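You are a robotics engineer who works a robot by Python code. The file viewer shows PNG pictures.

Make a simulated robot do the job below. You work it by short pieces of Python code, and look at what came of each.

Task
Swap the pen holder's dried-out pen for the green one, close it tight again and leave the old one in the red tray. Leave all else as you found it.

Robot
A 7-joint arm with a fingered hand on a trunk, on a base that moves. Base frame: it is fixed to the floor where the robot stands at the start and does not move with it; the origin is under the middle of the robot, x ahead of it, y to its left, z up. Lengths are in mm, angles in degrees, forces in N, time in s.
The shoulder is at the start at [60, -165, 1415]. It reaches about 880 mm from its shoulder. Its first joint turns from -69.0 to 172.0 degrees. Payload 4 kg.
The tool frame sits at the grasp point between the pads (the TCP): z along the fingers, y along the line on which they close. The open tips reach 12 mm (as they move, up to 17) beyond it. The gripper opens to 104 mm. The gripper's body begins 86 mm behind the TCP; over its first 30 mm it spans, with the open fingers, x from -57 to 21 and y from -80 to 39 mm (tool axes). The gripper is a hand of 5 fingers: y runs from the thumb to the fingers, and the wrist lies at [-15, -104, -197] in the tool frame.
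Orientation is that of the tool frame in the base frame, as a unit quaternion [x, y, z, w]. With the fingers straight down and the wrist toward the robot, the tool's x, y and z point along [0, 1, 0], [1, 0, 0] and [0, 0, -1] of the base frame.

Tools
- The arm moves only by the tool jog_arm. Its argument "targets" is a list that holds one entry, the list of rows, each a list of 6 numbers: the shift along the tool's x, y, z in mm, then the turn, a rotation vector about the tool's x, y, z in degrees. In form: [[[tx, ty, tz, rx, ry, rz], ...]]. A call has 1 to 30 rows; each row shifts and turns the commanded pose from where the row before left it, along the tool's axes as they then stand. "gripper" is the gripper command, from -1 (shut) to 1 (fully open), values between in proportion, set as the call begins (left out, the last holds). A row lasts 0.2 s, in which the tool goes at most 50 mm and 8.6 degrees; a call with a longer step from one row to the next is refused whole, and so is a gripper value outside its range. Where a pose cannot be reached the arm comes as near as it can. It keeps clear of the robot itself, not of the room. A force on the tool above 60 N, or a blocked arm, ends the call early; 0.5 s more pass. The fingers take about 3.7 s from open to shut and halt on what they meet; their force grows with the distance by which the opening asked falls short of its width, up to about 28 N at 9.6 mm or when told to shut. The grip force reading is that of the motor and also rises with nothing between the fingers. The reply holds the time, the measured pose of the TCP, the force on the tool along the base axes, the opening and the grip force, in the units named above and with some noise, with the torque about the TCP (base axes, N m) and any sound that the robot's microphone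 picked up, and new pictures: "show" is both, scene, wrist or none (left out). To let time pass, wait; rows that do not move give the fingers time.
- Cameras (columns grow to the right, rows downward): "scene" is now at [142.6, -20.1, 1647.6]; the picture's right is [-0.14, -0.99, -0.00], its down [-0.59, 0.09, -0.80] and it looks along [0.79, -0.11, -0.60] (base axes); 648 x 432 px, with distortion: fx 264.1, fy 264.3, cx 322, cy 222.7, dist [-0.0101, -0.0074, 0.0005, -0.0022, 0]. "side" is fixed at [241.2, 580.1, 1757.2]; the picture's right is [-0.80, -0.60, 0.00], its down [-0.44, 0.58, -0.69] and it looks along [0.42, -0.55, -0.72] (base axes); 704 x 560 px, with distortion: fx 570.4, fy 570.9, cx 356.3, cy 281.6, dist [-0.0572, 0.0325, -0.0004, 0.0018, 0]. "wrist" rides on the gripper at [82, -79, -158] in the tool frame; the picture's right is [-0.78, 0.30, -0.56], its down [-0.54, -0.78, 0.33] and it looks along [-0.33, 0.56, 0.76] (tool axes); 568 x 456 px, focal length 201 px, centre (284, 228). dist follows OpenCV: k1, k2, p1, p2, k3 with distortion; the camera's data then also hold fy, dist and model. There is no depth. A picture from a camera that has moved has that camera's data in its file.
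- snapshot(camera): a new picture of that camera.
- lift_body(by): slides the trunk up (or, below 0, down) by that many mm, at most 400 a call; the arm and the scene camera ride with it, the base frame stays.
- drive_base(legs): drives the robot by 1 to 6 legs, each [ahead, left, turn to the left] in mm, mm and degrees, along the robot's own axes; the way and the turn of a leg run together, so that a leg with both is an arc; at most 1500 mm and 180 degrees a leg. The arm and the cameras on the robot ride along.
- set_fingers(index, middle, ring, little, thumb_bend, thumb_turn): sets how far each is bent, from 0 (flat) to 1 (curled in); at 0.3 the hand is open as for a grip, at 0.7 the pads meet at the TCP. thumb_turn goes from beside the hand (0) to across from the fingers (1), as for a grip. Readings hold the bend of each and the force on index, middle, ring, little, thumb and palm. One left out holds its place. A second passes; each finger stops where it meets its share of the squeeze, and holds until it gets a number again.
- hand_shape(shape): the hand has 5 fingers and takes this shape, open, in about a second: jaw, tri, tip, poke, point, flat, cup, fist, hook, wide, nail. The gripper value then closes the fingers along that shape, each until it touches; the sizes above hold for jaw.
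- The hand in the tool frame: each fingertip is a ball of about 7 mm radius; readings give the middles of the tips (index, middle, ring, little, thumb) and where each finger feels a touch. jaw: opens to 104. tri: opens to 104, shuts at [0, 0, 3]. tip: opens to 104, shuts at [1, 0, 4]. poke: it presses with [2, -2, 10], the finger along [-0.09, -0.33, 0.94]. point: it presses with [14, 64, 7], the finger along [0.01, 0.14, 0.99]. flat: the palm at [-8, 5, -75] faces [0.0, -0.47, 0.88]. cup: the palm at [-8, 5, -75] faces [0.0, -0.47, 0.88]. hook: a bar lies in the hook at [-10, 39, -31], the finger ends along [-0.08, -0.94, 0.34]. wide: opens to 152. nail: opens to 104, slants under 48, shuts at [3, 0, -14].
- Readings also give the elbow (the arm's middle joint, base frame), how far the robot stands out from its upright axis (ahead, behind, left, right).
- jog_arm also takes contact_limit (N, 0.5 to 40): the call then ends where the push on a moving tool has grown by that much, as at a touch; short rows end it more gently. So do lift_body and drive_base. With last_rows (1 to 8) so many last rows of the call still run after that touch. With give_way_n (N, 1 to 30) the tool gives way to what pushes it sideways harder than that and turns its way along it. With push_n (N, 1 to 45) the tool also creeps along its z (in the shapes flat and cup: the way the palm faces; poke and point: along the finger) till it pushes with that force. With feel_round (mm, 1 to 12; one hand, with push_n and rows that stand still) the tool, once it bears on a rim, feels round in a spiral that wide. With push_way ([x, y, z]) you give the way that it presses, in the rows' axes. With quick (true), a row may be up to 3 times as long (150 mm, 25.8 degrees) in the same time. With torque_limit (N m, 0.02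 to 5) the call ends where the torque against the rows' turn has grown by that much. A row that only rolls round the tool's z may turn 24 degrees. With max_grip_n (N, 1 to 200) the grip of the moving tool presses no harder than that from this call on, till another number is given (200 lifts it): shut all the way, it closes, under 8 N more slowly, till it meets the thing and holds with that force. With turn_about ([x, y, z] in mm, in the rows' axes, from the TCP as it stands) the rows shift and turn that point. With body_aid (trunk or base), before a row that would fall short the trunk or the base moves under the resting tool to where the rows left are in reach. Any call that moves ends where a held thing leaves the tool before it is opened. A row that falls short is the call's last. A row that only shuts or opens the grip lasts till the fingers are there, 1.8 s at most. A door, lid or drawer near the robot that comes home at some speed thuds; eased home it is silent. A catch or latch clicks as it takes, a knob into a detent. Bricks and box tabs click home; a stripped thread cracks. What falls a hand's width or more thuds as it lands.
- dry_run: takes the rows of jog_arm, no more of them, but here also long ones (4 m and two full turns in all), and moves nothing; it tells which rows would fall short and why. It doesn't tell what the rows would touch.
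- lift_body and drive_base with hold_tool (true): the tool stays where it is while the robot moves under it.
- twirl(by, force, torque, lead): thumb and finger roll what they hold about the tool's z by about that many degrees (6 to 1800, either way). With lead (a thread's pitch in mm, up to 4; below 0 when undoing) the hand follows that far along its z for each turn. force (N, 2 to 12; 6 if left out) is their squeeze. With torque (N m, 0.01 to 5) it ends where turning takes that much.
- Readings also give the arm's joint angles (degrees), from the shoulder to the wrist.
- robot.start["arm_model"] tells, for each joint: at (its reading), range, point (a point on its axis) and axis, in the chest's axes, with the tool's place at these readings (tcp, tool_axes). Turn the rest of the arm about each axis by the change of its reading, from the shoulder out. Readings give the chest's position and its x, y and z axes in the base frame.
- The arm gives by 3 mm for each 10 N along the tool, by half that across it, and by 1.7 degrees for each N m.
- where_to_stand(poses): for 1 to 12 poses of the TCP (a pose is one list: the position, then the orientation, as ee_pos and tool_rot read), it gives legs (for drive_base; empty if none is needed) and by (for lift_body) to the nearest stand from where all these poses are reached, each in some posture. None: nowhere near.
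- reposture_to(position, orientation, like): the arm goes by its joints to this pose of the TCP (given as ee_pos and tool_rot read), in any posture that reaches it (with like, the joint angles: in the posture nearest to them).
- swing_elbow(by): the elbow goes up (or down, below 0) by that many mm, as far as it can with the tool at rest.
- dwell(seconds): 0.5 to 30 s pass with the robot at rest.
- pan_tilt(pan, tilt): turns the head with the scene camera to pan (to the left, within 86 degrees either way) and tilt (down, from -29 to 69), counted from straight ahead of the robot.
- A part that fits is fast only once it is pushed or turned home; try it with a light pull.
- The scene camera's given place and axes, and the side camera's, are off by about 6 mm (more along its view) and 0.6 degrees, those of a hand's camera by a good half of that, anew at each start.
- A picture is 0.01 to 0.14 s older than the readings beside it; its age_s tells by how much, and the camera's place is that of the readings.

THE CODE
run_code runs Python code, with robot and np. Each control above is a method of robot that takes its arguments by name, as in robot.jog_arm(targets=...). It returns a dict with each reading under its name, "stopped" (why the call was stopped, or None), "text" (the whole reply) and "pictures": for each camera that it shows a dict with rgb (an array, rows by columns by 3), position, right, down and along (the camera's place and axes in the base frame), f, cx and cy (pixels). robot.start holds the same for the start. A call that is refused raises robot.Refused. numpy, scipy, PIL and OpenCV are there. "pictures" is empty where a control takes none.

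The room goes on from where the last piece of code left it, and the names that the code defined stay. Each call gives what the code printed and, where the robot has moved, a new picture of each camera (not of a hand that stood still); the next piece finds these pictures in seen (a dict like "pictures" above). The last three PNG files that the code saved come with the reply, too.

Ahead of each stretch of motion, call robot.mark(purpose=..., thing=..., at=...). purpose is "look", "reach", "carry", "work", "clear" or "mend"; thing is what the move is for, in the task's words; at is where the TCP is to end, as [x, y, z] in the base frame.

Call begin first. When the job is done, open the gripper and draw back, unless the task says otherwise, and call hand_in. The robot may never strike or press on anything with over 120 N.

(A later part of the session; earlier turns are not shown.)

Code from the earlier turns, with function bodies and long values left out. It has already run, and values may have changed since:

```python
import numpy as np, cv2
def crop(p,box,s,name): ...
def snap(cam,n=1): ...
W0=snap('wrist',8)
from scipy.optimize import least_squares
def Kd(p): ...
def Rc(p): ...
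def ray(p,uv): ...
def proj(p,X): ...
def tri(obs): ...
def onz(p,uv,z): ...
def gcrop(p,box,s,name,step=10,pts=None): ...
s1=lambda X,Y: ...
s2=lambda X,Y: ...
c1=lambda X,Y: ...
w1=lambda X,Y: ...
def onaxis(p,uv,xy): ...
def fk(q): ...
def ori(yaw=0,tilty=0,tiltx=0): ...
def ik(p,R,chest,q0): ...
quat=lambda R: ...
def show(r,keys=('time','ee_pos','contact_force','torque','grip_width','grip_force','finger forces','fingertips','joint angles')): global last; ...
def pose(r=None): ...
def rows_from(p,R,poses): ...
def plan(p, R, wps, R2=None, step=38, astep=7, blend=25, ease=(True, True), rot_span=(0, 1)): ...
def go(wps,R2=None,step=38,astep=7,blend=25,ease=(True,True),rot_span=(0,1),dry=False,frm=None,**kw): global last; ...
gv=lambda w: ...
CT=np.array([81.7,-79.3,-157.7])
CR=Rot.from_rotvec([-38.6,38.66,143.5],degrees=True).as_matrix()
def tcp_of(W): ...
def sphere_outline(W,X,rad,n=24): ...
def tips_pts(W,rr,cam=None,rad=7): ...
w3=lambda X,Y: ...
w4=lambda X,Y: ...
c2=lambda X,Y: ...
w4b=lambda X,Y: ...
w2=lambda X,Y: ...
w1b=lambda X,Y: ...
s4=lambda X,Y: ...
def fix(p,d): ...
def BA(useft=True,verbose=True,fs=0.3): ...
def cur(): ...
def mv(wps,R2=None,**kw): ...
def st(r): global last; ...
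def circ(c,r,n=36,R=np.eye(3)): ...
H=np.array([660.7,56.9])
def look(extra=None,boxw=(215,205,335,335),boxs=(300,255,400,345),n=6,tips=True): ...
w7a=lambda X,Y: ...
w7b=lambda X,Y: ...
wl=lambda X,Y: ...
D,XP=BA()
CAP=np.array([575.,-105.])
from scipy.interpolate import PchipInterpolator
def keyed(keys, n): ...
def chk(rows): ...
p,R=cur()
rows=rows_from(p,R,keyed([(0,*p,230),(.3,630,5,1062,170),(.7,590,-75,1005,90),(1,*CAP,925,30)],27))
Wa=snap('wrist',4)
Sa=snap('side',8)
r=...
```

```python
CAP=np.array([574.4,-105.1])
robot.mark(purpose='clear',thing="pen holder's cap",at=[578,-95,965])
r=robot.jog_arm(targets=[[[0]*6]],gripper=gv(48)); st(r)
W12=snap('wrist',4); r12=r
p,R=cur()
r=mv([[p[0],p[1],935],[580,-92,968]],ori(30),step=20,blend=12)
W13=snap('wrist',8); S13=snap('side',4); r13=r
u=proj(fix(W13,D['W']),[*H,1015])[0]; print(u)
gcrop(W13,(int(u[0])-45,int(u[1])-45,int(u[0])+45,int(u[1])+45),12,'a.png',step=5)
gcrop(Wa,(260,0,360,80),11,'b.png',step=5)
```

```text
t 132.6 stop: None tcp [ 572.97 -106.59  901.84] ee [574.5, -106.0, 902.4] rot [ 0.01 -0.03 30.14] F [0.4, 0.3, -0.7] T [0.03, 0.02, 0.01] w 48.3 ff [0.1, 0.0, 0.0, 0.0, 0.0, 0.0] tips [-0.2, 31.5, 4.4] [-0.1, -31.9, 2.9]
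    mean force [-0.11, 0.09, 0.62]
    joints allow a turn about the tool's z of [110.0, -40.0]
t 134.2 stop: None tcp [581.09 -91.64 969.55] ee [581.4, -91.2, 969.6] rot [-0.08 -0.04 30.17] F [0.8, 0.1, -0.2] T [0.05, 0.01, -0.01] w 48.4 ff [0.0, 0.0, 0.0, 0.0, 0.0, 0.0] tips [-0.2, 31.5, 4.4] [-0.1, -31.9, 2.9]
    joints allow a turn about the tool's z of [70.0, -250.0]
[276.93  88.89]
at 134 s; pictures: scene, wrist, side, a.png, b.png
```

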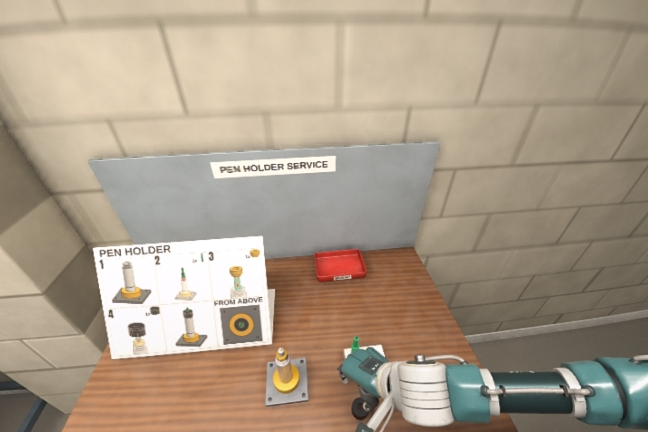

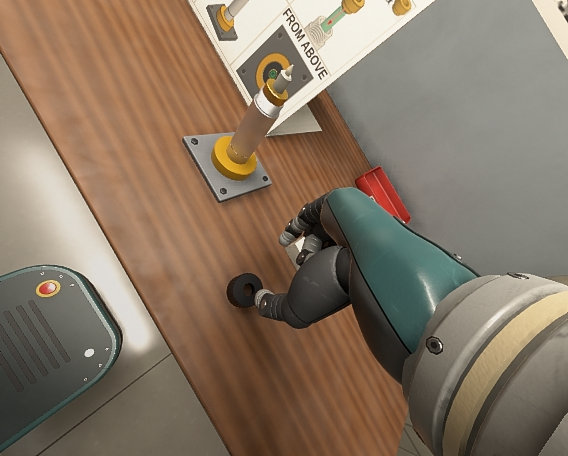

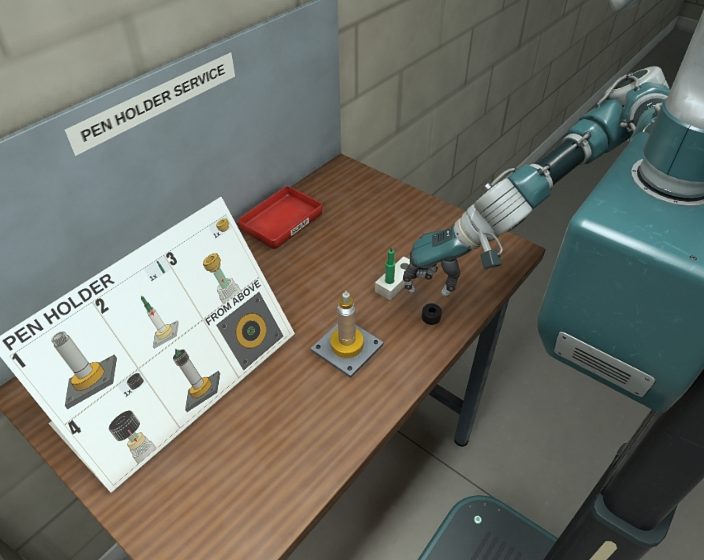

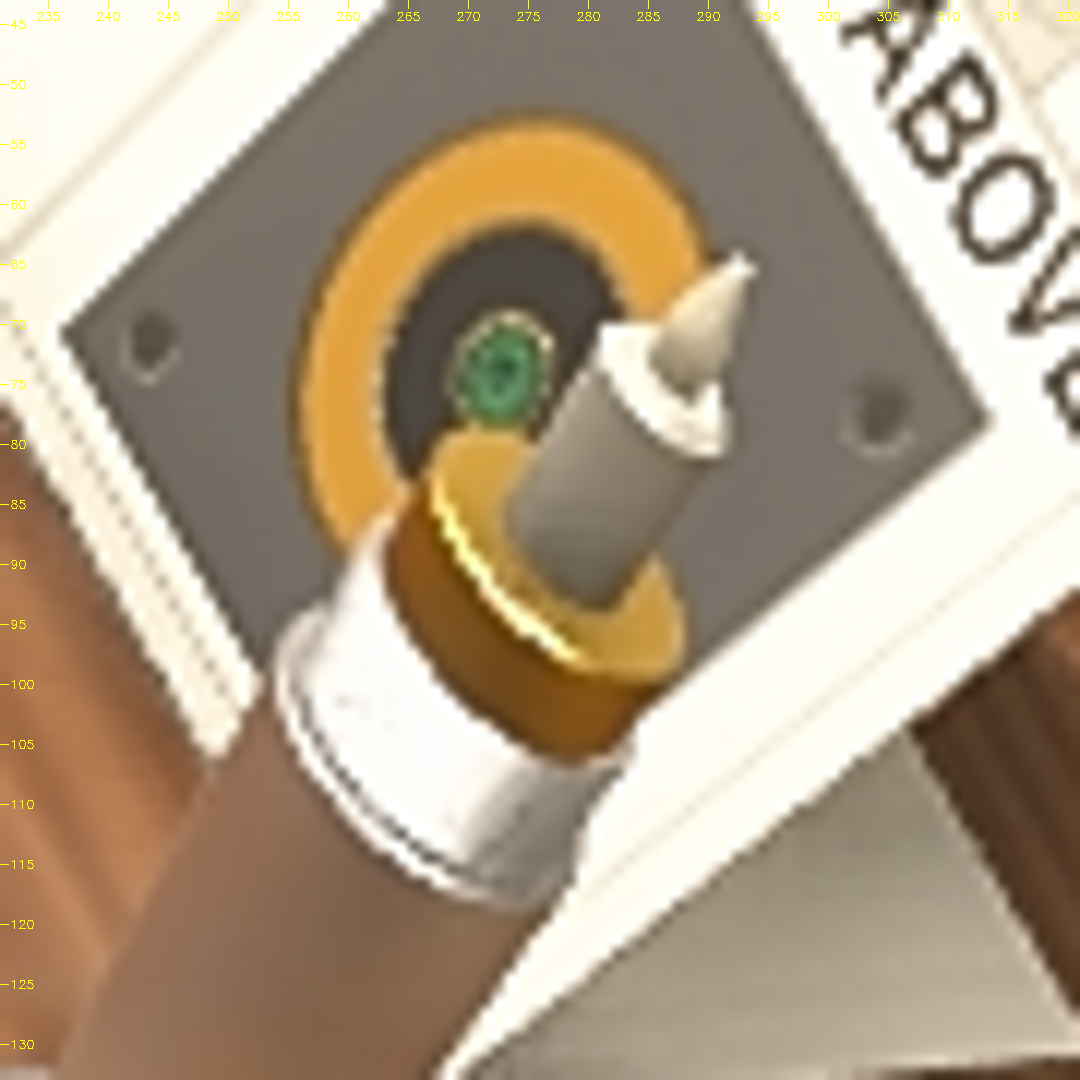

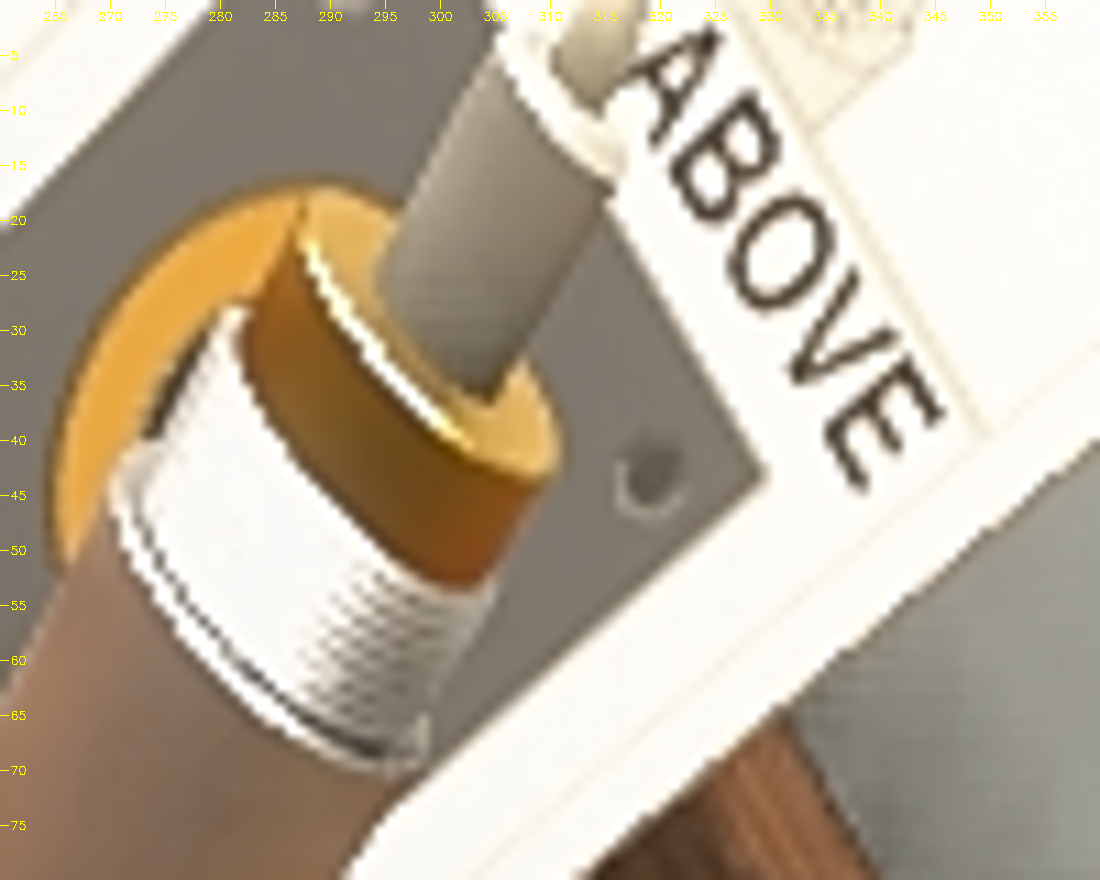

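```python
def circ_res(cam,c,r,uvs,R=np.eye(3)):
    Q=proj(cam,circ(c,r,360,R)); cc=Q.mean(0); out=[]
    for uv in uvs:
        i=np.argmin(((Q-uv)**2).sum(1)); t=Q[(i+1)%360]-Q[i-1]; n=np.array([t[1],-t[0]]); n/=np.linalg.norm(n)
        if n@(Q[i]-cc)<0: n=-n
        out.append(n@(np.array(uv)-Q[i]))
    return np.array(out)
a13=lambda X,Y:(231+X/12,43+Y/12); aa=lambda X,Y:(260+X/11,Y/11)
for W,f,sets in ((W13,a13,{'ctop':[(470,430),(432,465),(450,530),(505,603),(575,660),(640,680),(683,650),(675,580)],'cbot':[(385,560),(405,625),(460,695),(520,745),(580,765)],'neck':[(603,335),(615,385),(665,435),(715,455),(728,430),(630,322)]}),
                 (Wa,aa,{'ctop':[(320,187),(297,220),(335,305),(400,385),(470,445),(535,478),(560,445),(535,370)],'cbot':[(243,345),(275,420),(340,500),(410,565),(465,592)]})):
    cam=fix(W,D['W']); e=H-cam['position'][:2]; e/=np.linalg.norm(e); n=np.array([-e[1],e[0]])
    for k,v in sets.items():
        uv=[f(*x) for x in v]
        s=least_squares(lambda x:circ_res(cam,[*(np.array([660,56.6])+n*x[0]),x[1]],x[2],uv),[0,{'ctop':1018,'cbot':1010,'neck':1031}[k],6.3 if k=='neck' else 12.5],diff_step=1e-3,x_scale=1)
        print(k,s.x,np.abs(s.fun).max())
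```

```text
ctop [  -1.12 1015.89   12.36] 0.41131628944709203
cbot [  -1.45 1007.62   12.67] 0.14236299645285913
neck [  -1.1  1030.96    6.08] 0.1826076539924494
ctop [  -2.57 1015.78   12.58] 0.5223178738942434
cbot [  -3.25 1007.81   12.96] 0.13176495113093273
at 134 s; pictures: none, as the robot has not moved
```

```python
H=np.array([660.4,56.9])
robot.mark(purpose='reach',thing="pen holder's brass ring",at=[660,57,1017])
r=mv([[615,-20,1066],[*H,1068],[*H,1030]],ori(30),step=30,blend=22,gripper=gv(36))
r=mv([[*H,1017]],ori(30),step=8)
W14,S14=look(np.vstack([circ([*H,1016.5],12.5),circ([*H,1008.3],12.5),circ([*H,1031.3],6,16)]),boxw=(240,225,320,305),boxs=(320,275,375,325)); r14=r
```

```text
t 136.9 stop: None tcp [ 659.88   58.28 1028.26] ee [658.7, 57.3, 1027.3] rot [-0.02  0.09 30.16] F [0.1, 0.5, -0.6] T [0.0, 0.0, 0.01] w 35.4 ff [0.0, 0.0, 0.0, 0.0, 0.0, 0.1] tips [0.4, 24.8, 4.7] [0.0, -26.5, 3.2]
    joints allow a turn about the tool's z of [110.0, -220.0]
t 138.2 stop: None tcp [ 659.07   55.27 1016.7 ] ee [659.5, 56.1, 1016.1] rot [ 0.01  0.11 29.54] F [-0.4, 0.4, 0.2] T [0.02, 0.0, 0.02] w 35.4 ff [0.0, 0.0, 0.1, 0.1, 0.0, 0.1] tips [0.4, 24.8, 4.7] [0.0, -26.5, 3.2]
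    joints allow a turn about the tool's z of [110.0, -220.0]
at 138 s; pictures: scene, wrist, side, a.png, b.png
```

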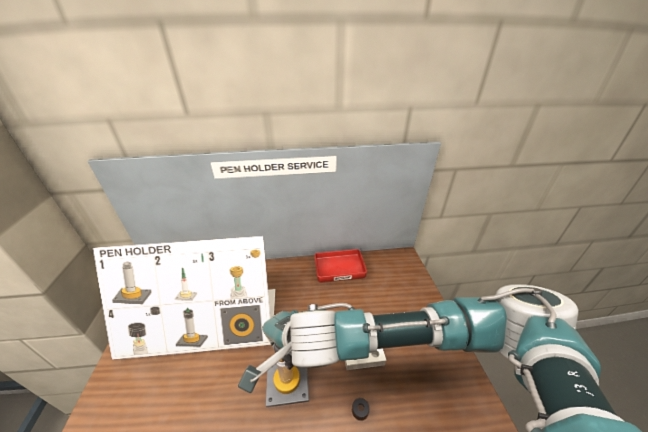

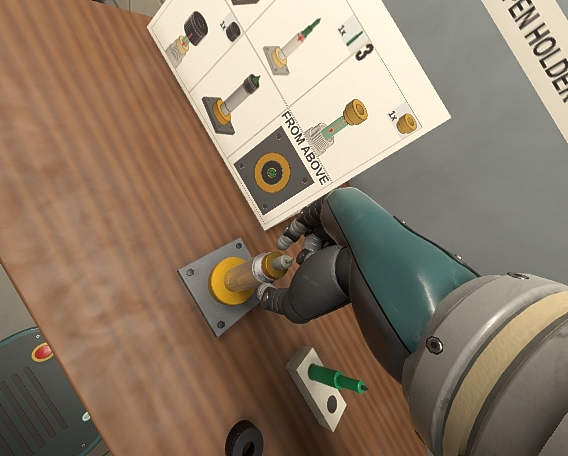

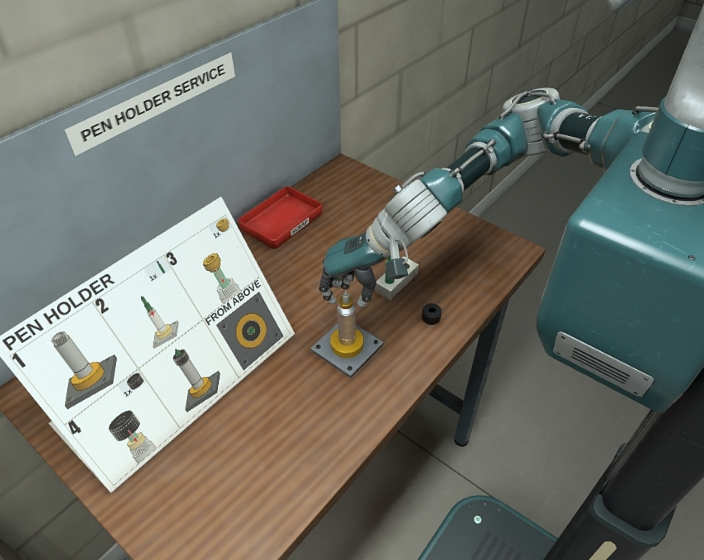

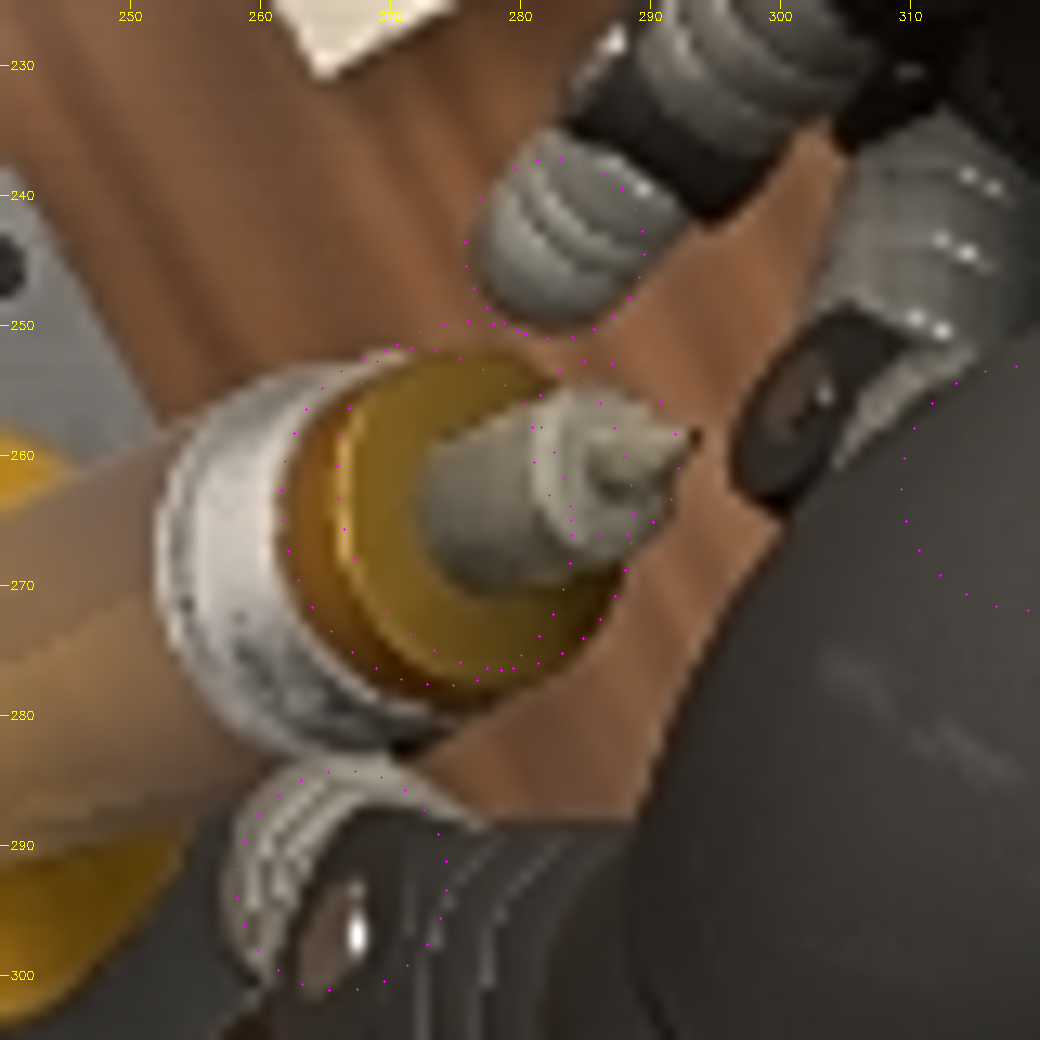

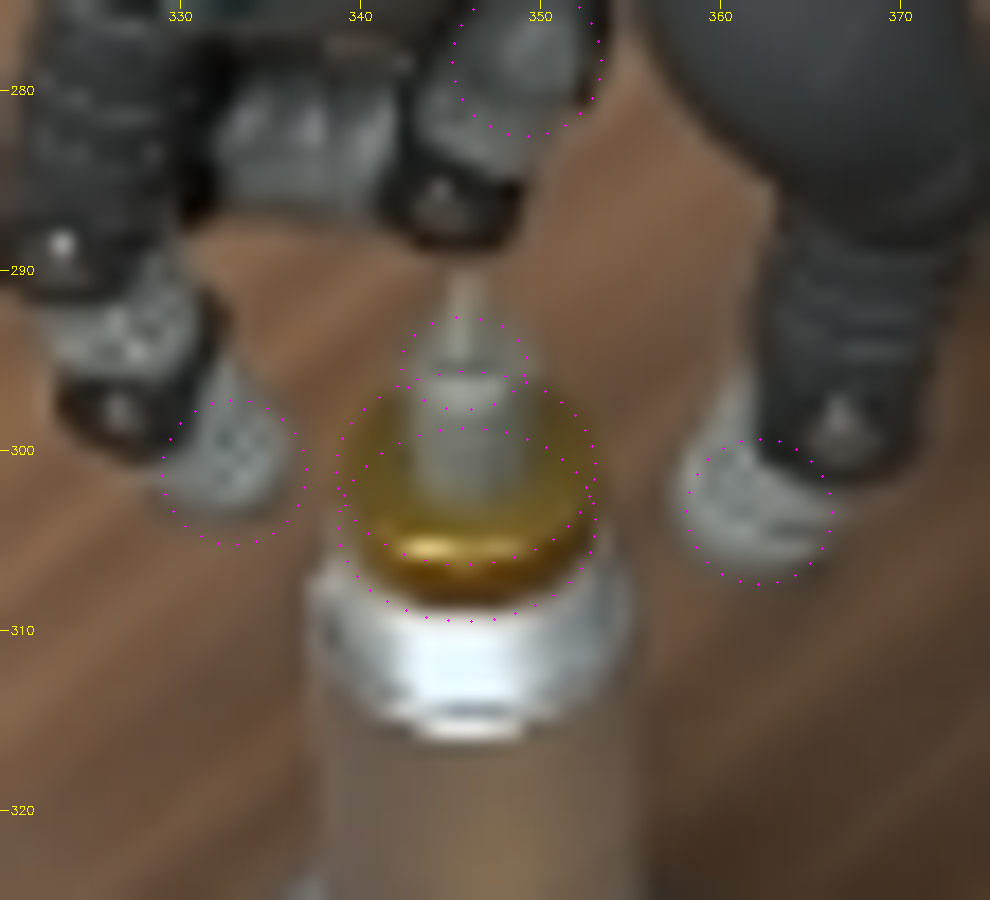

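```python
TC=fix({'position':CT,'right':CR[:,0],'down':CR[:,1],'along':CR[:,2],'f':W0['f'],'cx':284.,'cy':228.},D['W'])
b14=lambda X,Y:(240+X/13,225+Y/13)
uv=[b14(*x) for x in [(470,343),(540,365),(400,362),(352,420),(338,490),(355,570),(410,650),(490,688),(570,665),(618,600)]]
def fitc(cam,uv,z,r=None,c0=(0,0)):
    s=least_squares(lambda x:circ_res(cam,[x[0]+c0[0]-10,x[1]+c0[1]-10,z],r or x[2],uv),[10,10,12.],diff_step=1e-3)
    return s.x+[c0[0]-10,c0[1]-10,0],np.abs(s.fun).max()
for z in (-1,0,1): print(z,fitc(TC,uv,z))
uv6=[wl(*x) for x in [(570,368),(660,400),(720,480),(738,545),(440,500),(448,600),(485,675),(600,738)]]
for z in (-6,-5,-4): print('cap',z,fitc(TC,uv6,z))
uv11=[wl(*x) for x in [(540,366),(450,400),(398,500),(410,610),(445,670),(600,733),(708,560),(690,470)]]
for z in (-1,0,1,2): print('cap11',z,fitc(TC,uv11,z))
uvh=[wl(*x) for x in [(555,473),(503,530),(520,585),(570,614),(622,560),(605,497)]]
print(fitc(TC,uvh,0))
```

```text
-1 (array([ 0.86,  0.04, 12.22]), np.float64(0.20064268980802724))
0 (array([ 0.38,  0.52, 12.3 ]), np.float64(0.20064696258553286))
1 (array([-0.1 ,  1.  , 12.37]), np.float64(0.20064989042679598))
cap -6 (array([-0.71, -1.78, 18.27]), np.float64(0.2948247108620717))
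cap -5 (array([-1.22, -1.29, 18.39]), np.float64(0.29476957052324115))
cap -4 (array([-1.73, -0.81, 18.51]), np.float64(0.29476934055105036))
cap11 -1 (array([ 0.66, -1.13, 18.87]), np.float64(0.3252572899950374))
cap11 0 (array([ 0.17, -0.66, 18.99]), np.float64(0.32525727698755214))
cap11 1 (array([-0.31, -0.19, 19.12]), np.float64(0.325257263949885))
cap11 2 (array([-0.79,  0.28, 19.24]), np.float64(0.3252572492075269))
(array([-0.02, -0.27,  7.27]), np.float64(0.08936942791949436))
at 138 s; pictures: none, as the robot has not moved
```

```python
r=robot.jog_arm(targets=[[[0]*6]*2],gripper=-1,max_grip_n=8); st(r)
W15,S15=look(None,boxw=(240,225,320,305),boxs=(320,275,375,325),tips=False); r15=r
```

```text
t 139.9 stop: None tcp [ 659.85   56.52 1017.7 ] ee [660.6, 56.5, 1016.6] rot [ 0.05  0.03 29.69] F [1.5, -0.1, 0.0] T [-0.01, 0.0, -0.03] w 15.9 ff [9.0, 0.0, 0.1, 0.0, 7.5, 0.0] tips [1.7, 15.6, 5.0] [0.6, -18.0, 3.8]
    mean force [0.52, 0.4, -0.01]
    touch [[1.2, 12.0, 5.0], None, None, None, [1.4, -11.3, 3.2]]
    joints allow a turn about the tool's z of [110.0, -220.0]
at 140 s; pictures: scene, wrist, side, a.png, b.png
```

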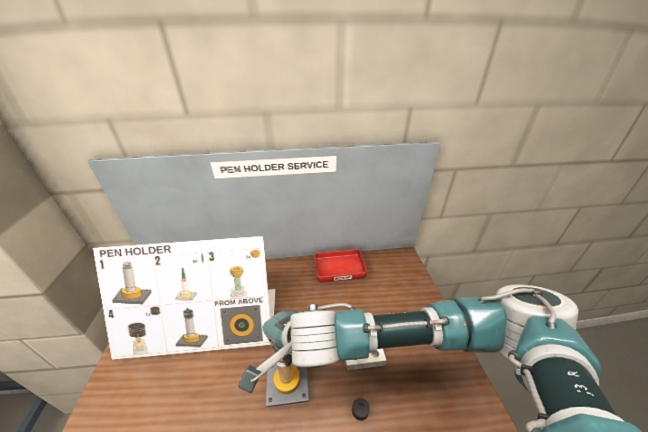

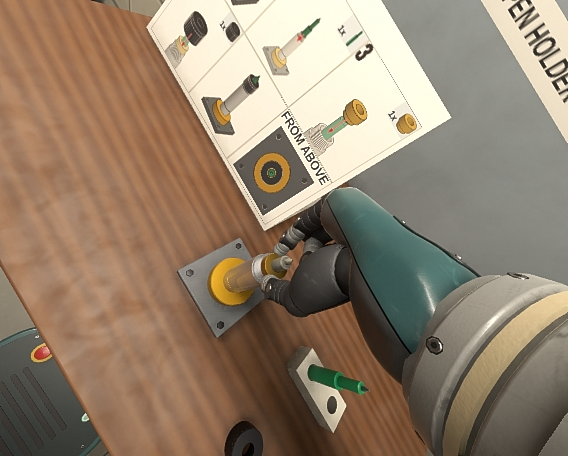

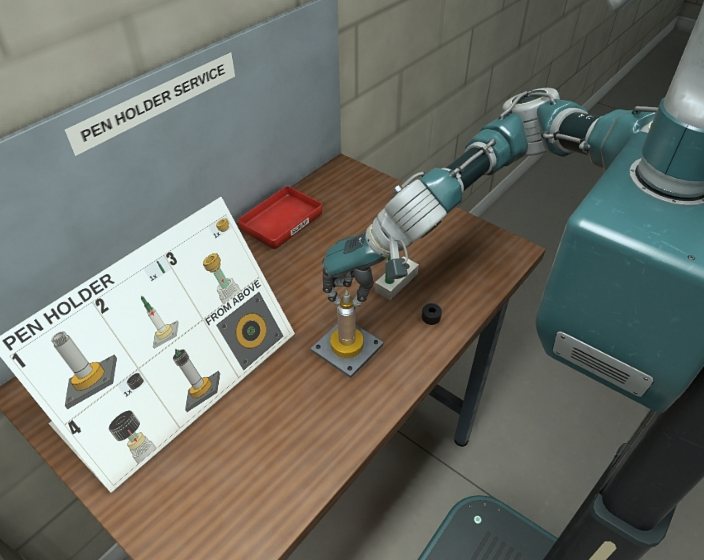

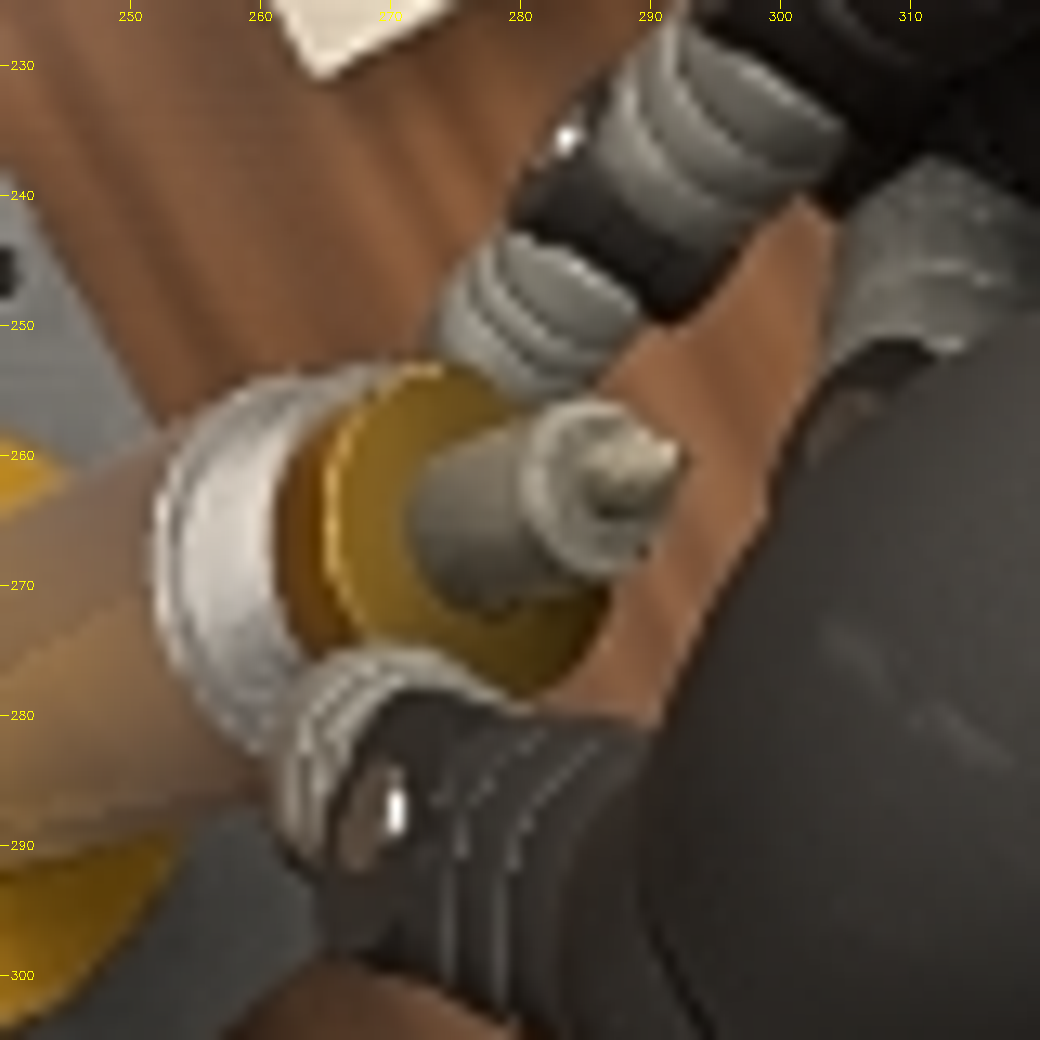

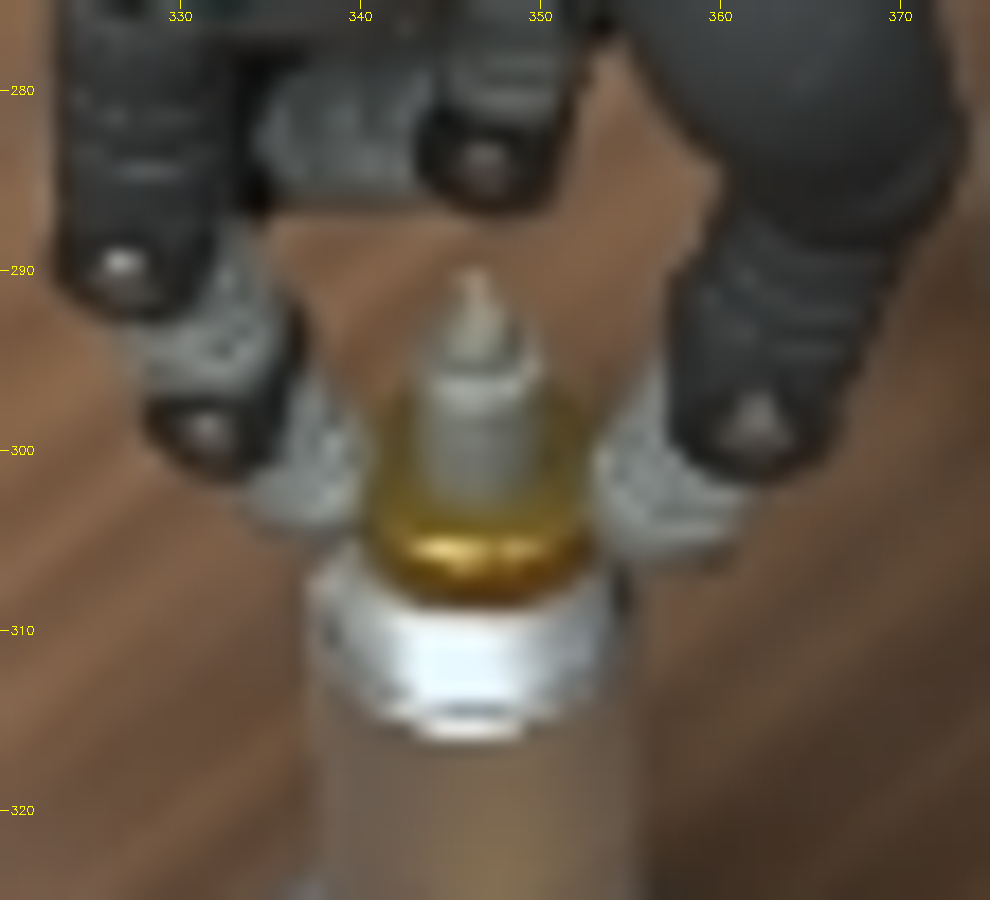

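```python
robot.mark(purpose='carry',thing="pen holder's brass ring",at=[585,-35,897])
r=robot.jog_arm(targets=[[[0,0,-4,0,0,0]]*14],contact_limit=5); st(r)
W16,S16=look(None,boxw=(225,225,315,305),boxs=(315,255,380,325),tips=False); r16=r
```

```text
t 143.1 stop: None tcp [ 662.57   55.26 1073.12] ee [662.1, 56.1, 1074.0] rot [ 0.   -0.01 29.66] F [0.0, 0.2, -0.5] T [0.05, 0.01, 0.0] w 17.4 ff [8.0, 0.1, 0.1, 0.0, 8.0, 0.0] tips [-0.8, 16.2, 4.1] [0.6, -18.0, 3.8]
    touch [[-0.1, 11.2, 4.4], None, None, None, [-0.1, -11.8, 3.2]]
    joints allow a turn about the tool's z of [110.0, -220.0]
at 143 s; pictures: scene, wrist, side, a.png, b.png
```

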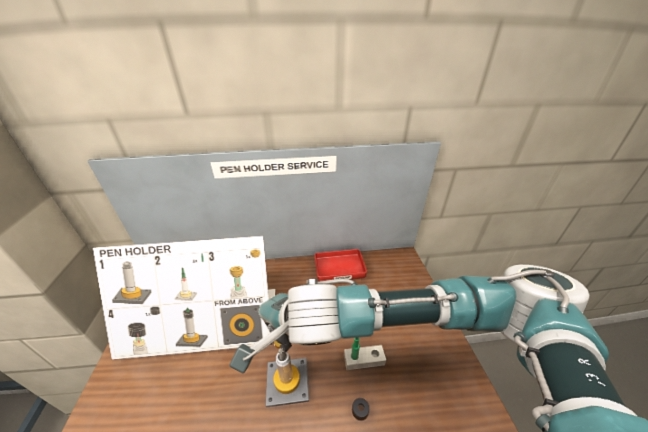

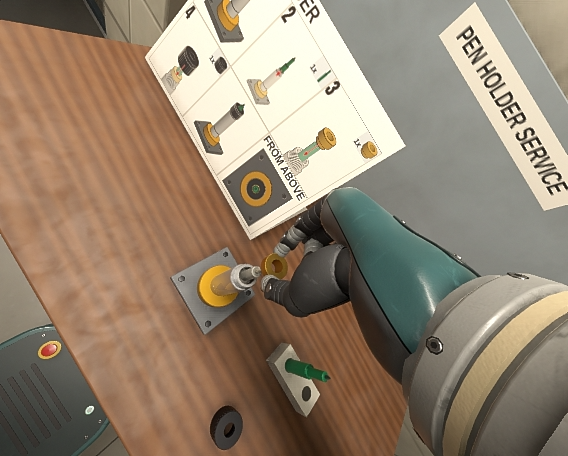

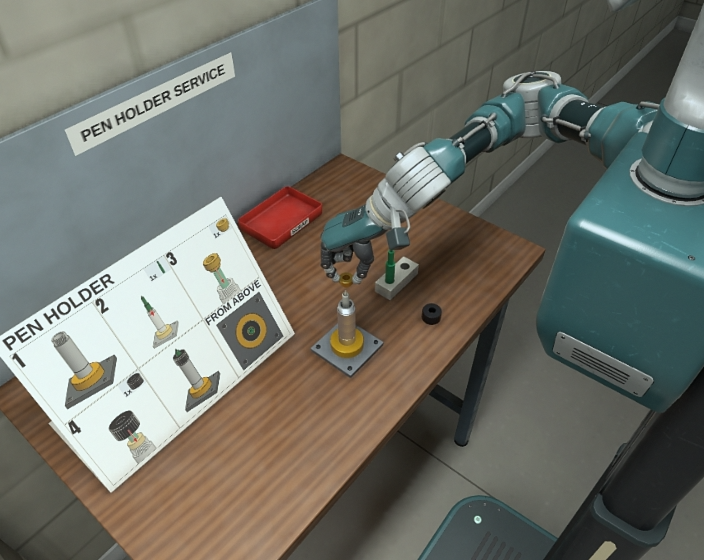

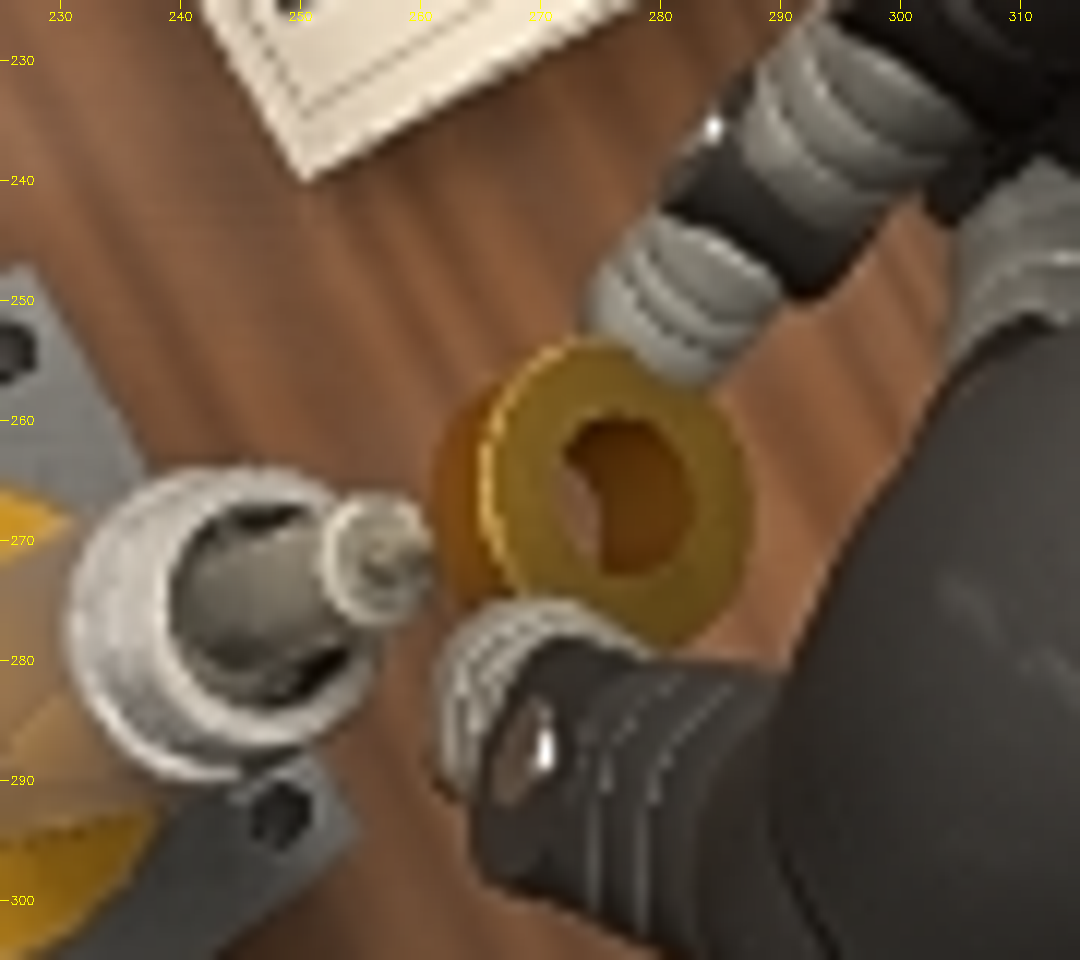

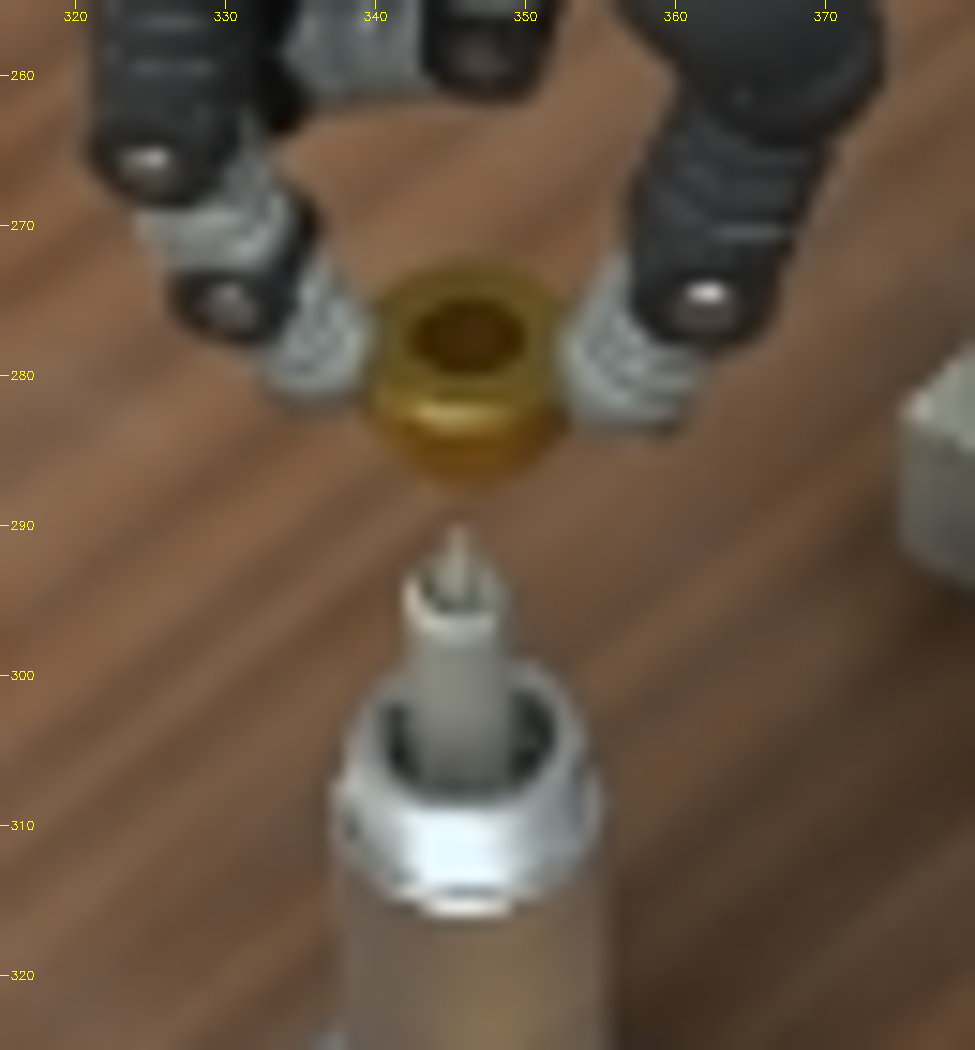

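```python
r=mv([[600,-15,1066],[585,-35,985],[585,-35,910]],ori(30),step=32,blend=45)
W17=snap('wrist',4); S17=snap('side',6); C17=snap('scene',6); r17=r
r=robot.jog_arm(targets=[[[0,0,1.5,0,0,0]]*14],contact_limit=2); st(r)
W18,S18=look(None,boxw=(240,225,320,305),boxs=(375,305,440,370),tips=False); r18=r
gcrop(W17,(230,0,340,90),10,'c.png',step=5)
```

```text
t 145.5 stop: None tcp [583.63 -34.67 909.28] ee [585.1, -33.1, 909.4] rot [ 0.17  0.15 30.21] F [-0.1, 0.3, -0.5] T [0.0, -0.02, 0.0] w 17.4 ff [7.9, 0.1, 0.0, 0.0, 7.9, 0.0] tips [-0.8, 16.2, 4.1] [0.6, -18.0, 3.8]
    touch [[-0.3, 11.1, 4.2], None, None, None, [0.0, -12.2, 3.1]]
    joints allow a turn about the tool's z of [110.0, -50.0]
t 148.3 stop: stopped in row 11: the force on the tool changed by as much as was asked; the commanded pose now lies on the row's line, as far along as the tool got tcp [582.24 -33.26 895.45] ee [583.6, -32.8, 895.4] rot [ 0.07  0.23 30.11] F [0.0, -0.2, 0.9] T [0.0, -0.01, -0.01] w 17.3 ff [8.1, 0.0, 0.1, 0.0, 8.3, 0.0] tips [-0.8, 16.2, 4.1] [0.6, -18.0, 3.8]
    touch [[1.2, 10.2, 3.5], None, None, None, [0.0, -12.6, 2.9]]
    joints allow a turn about the tool's z of [80.0, -50.0]
    stopped in row 11 the force on the tool changed by as much as was asked; the commanded pose now lies on the row's line, as far along as the tool got
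at 148 s; pictures: scene, wrist, side, a.png, b.png, c.png
```

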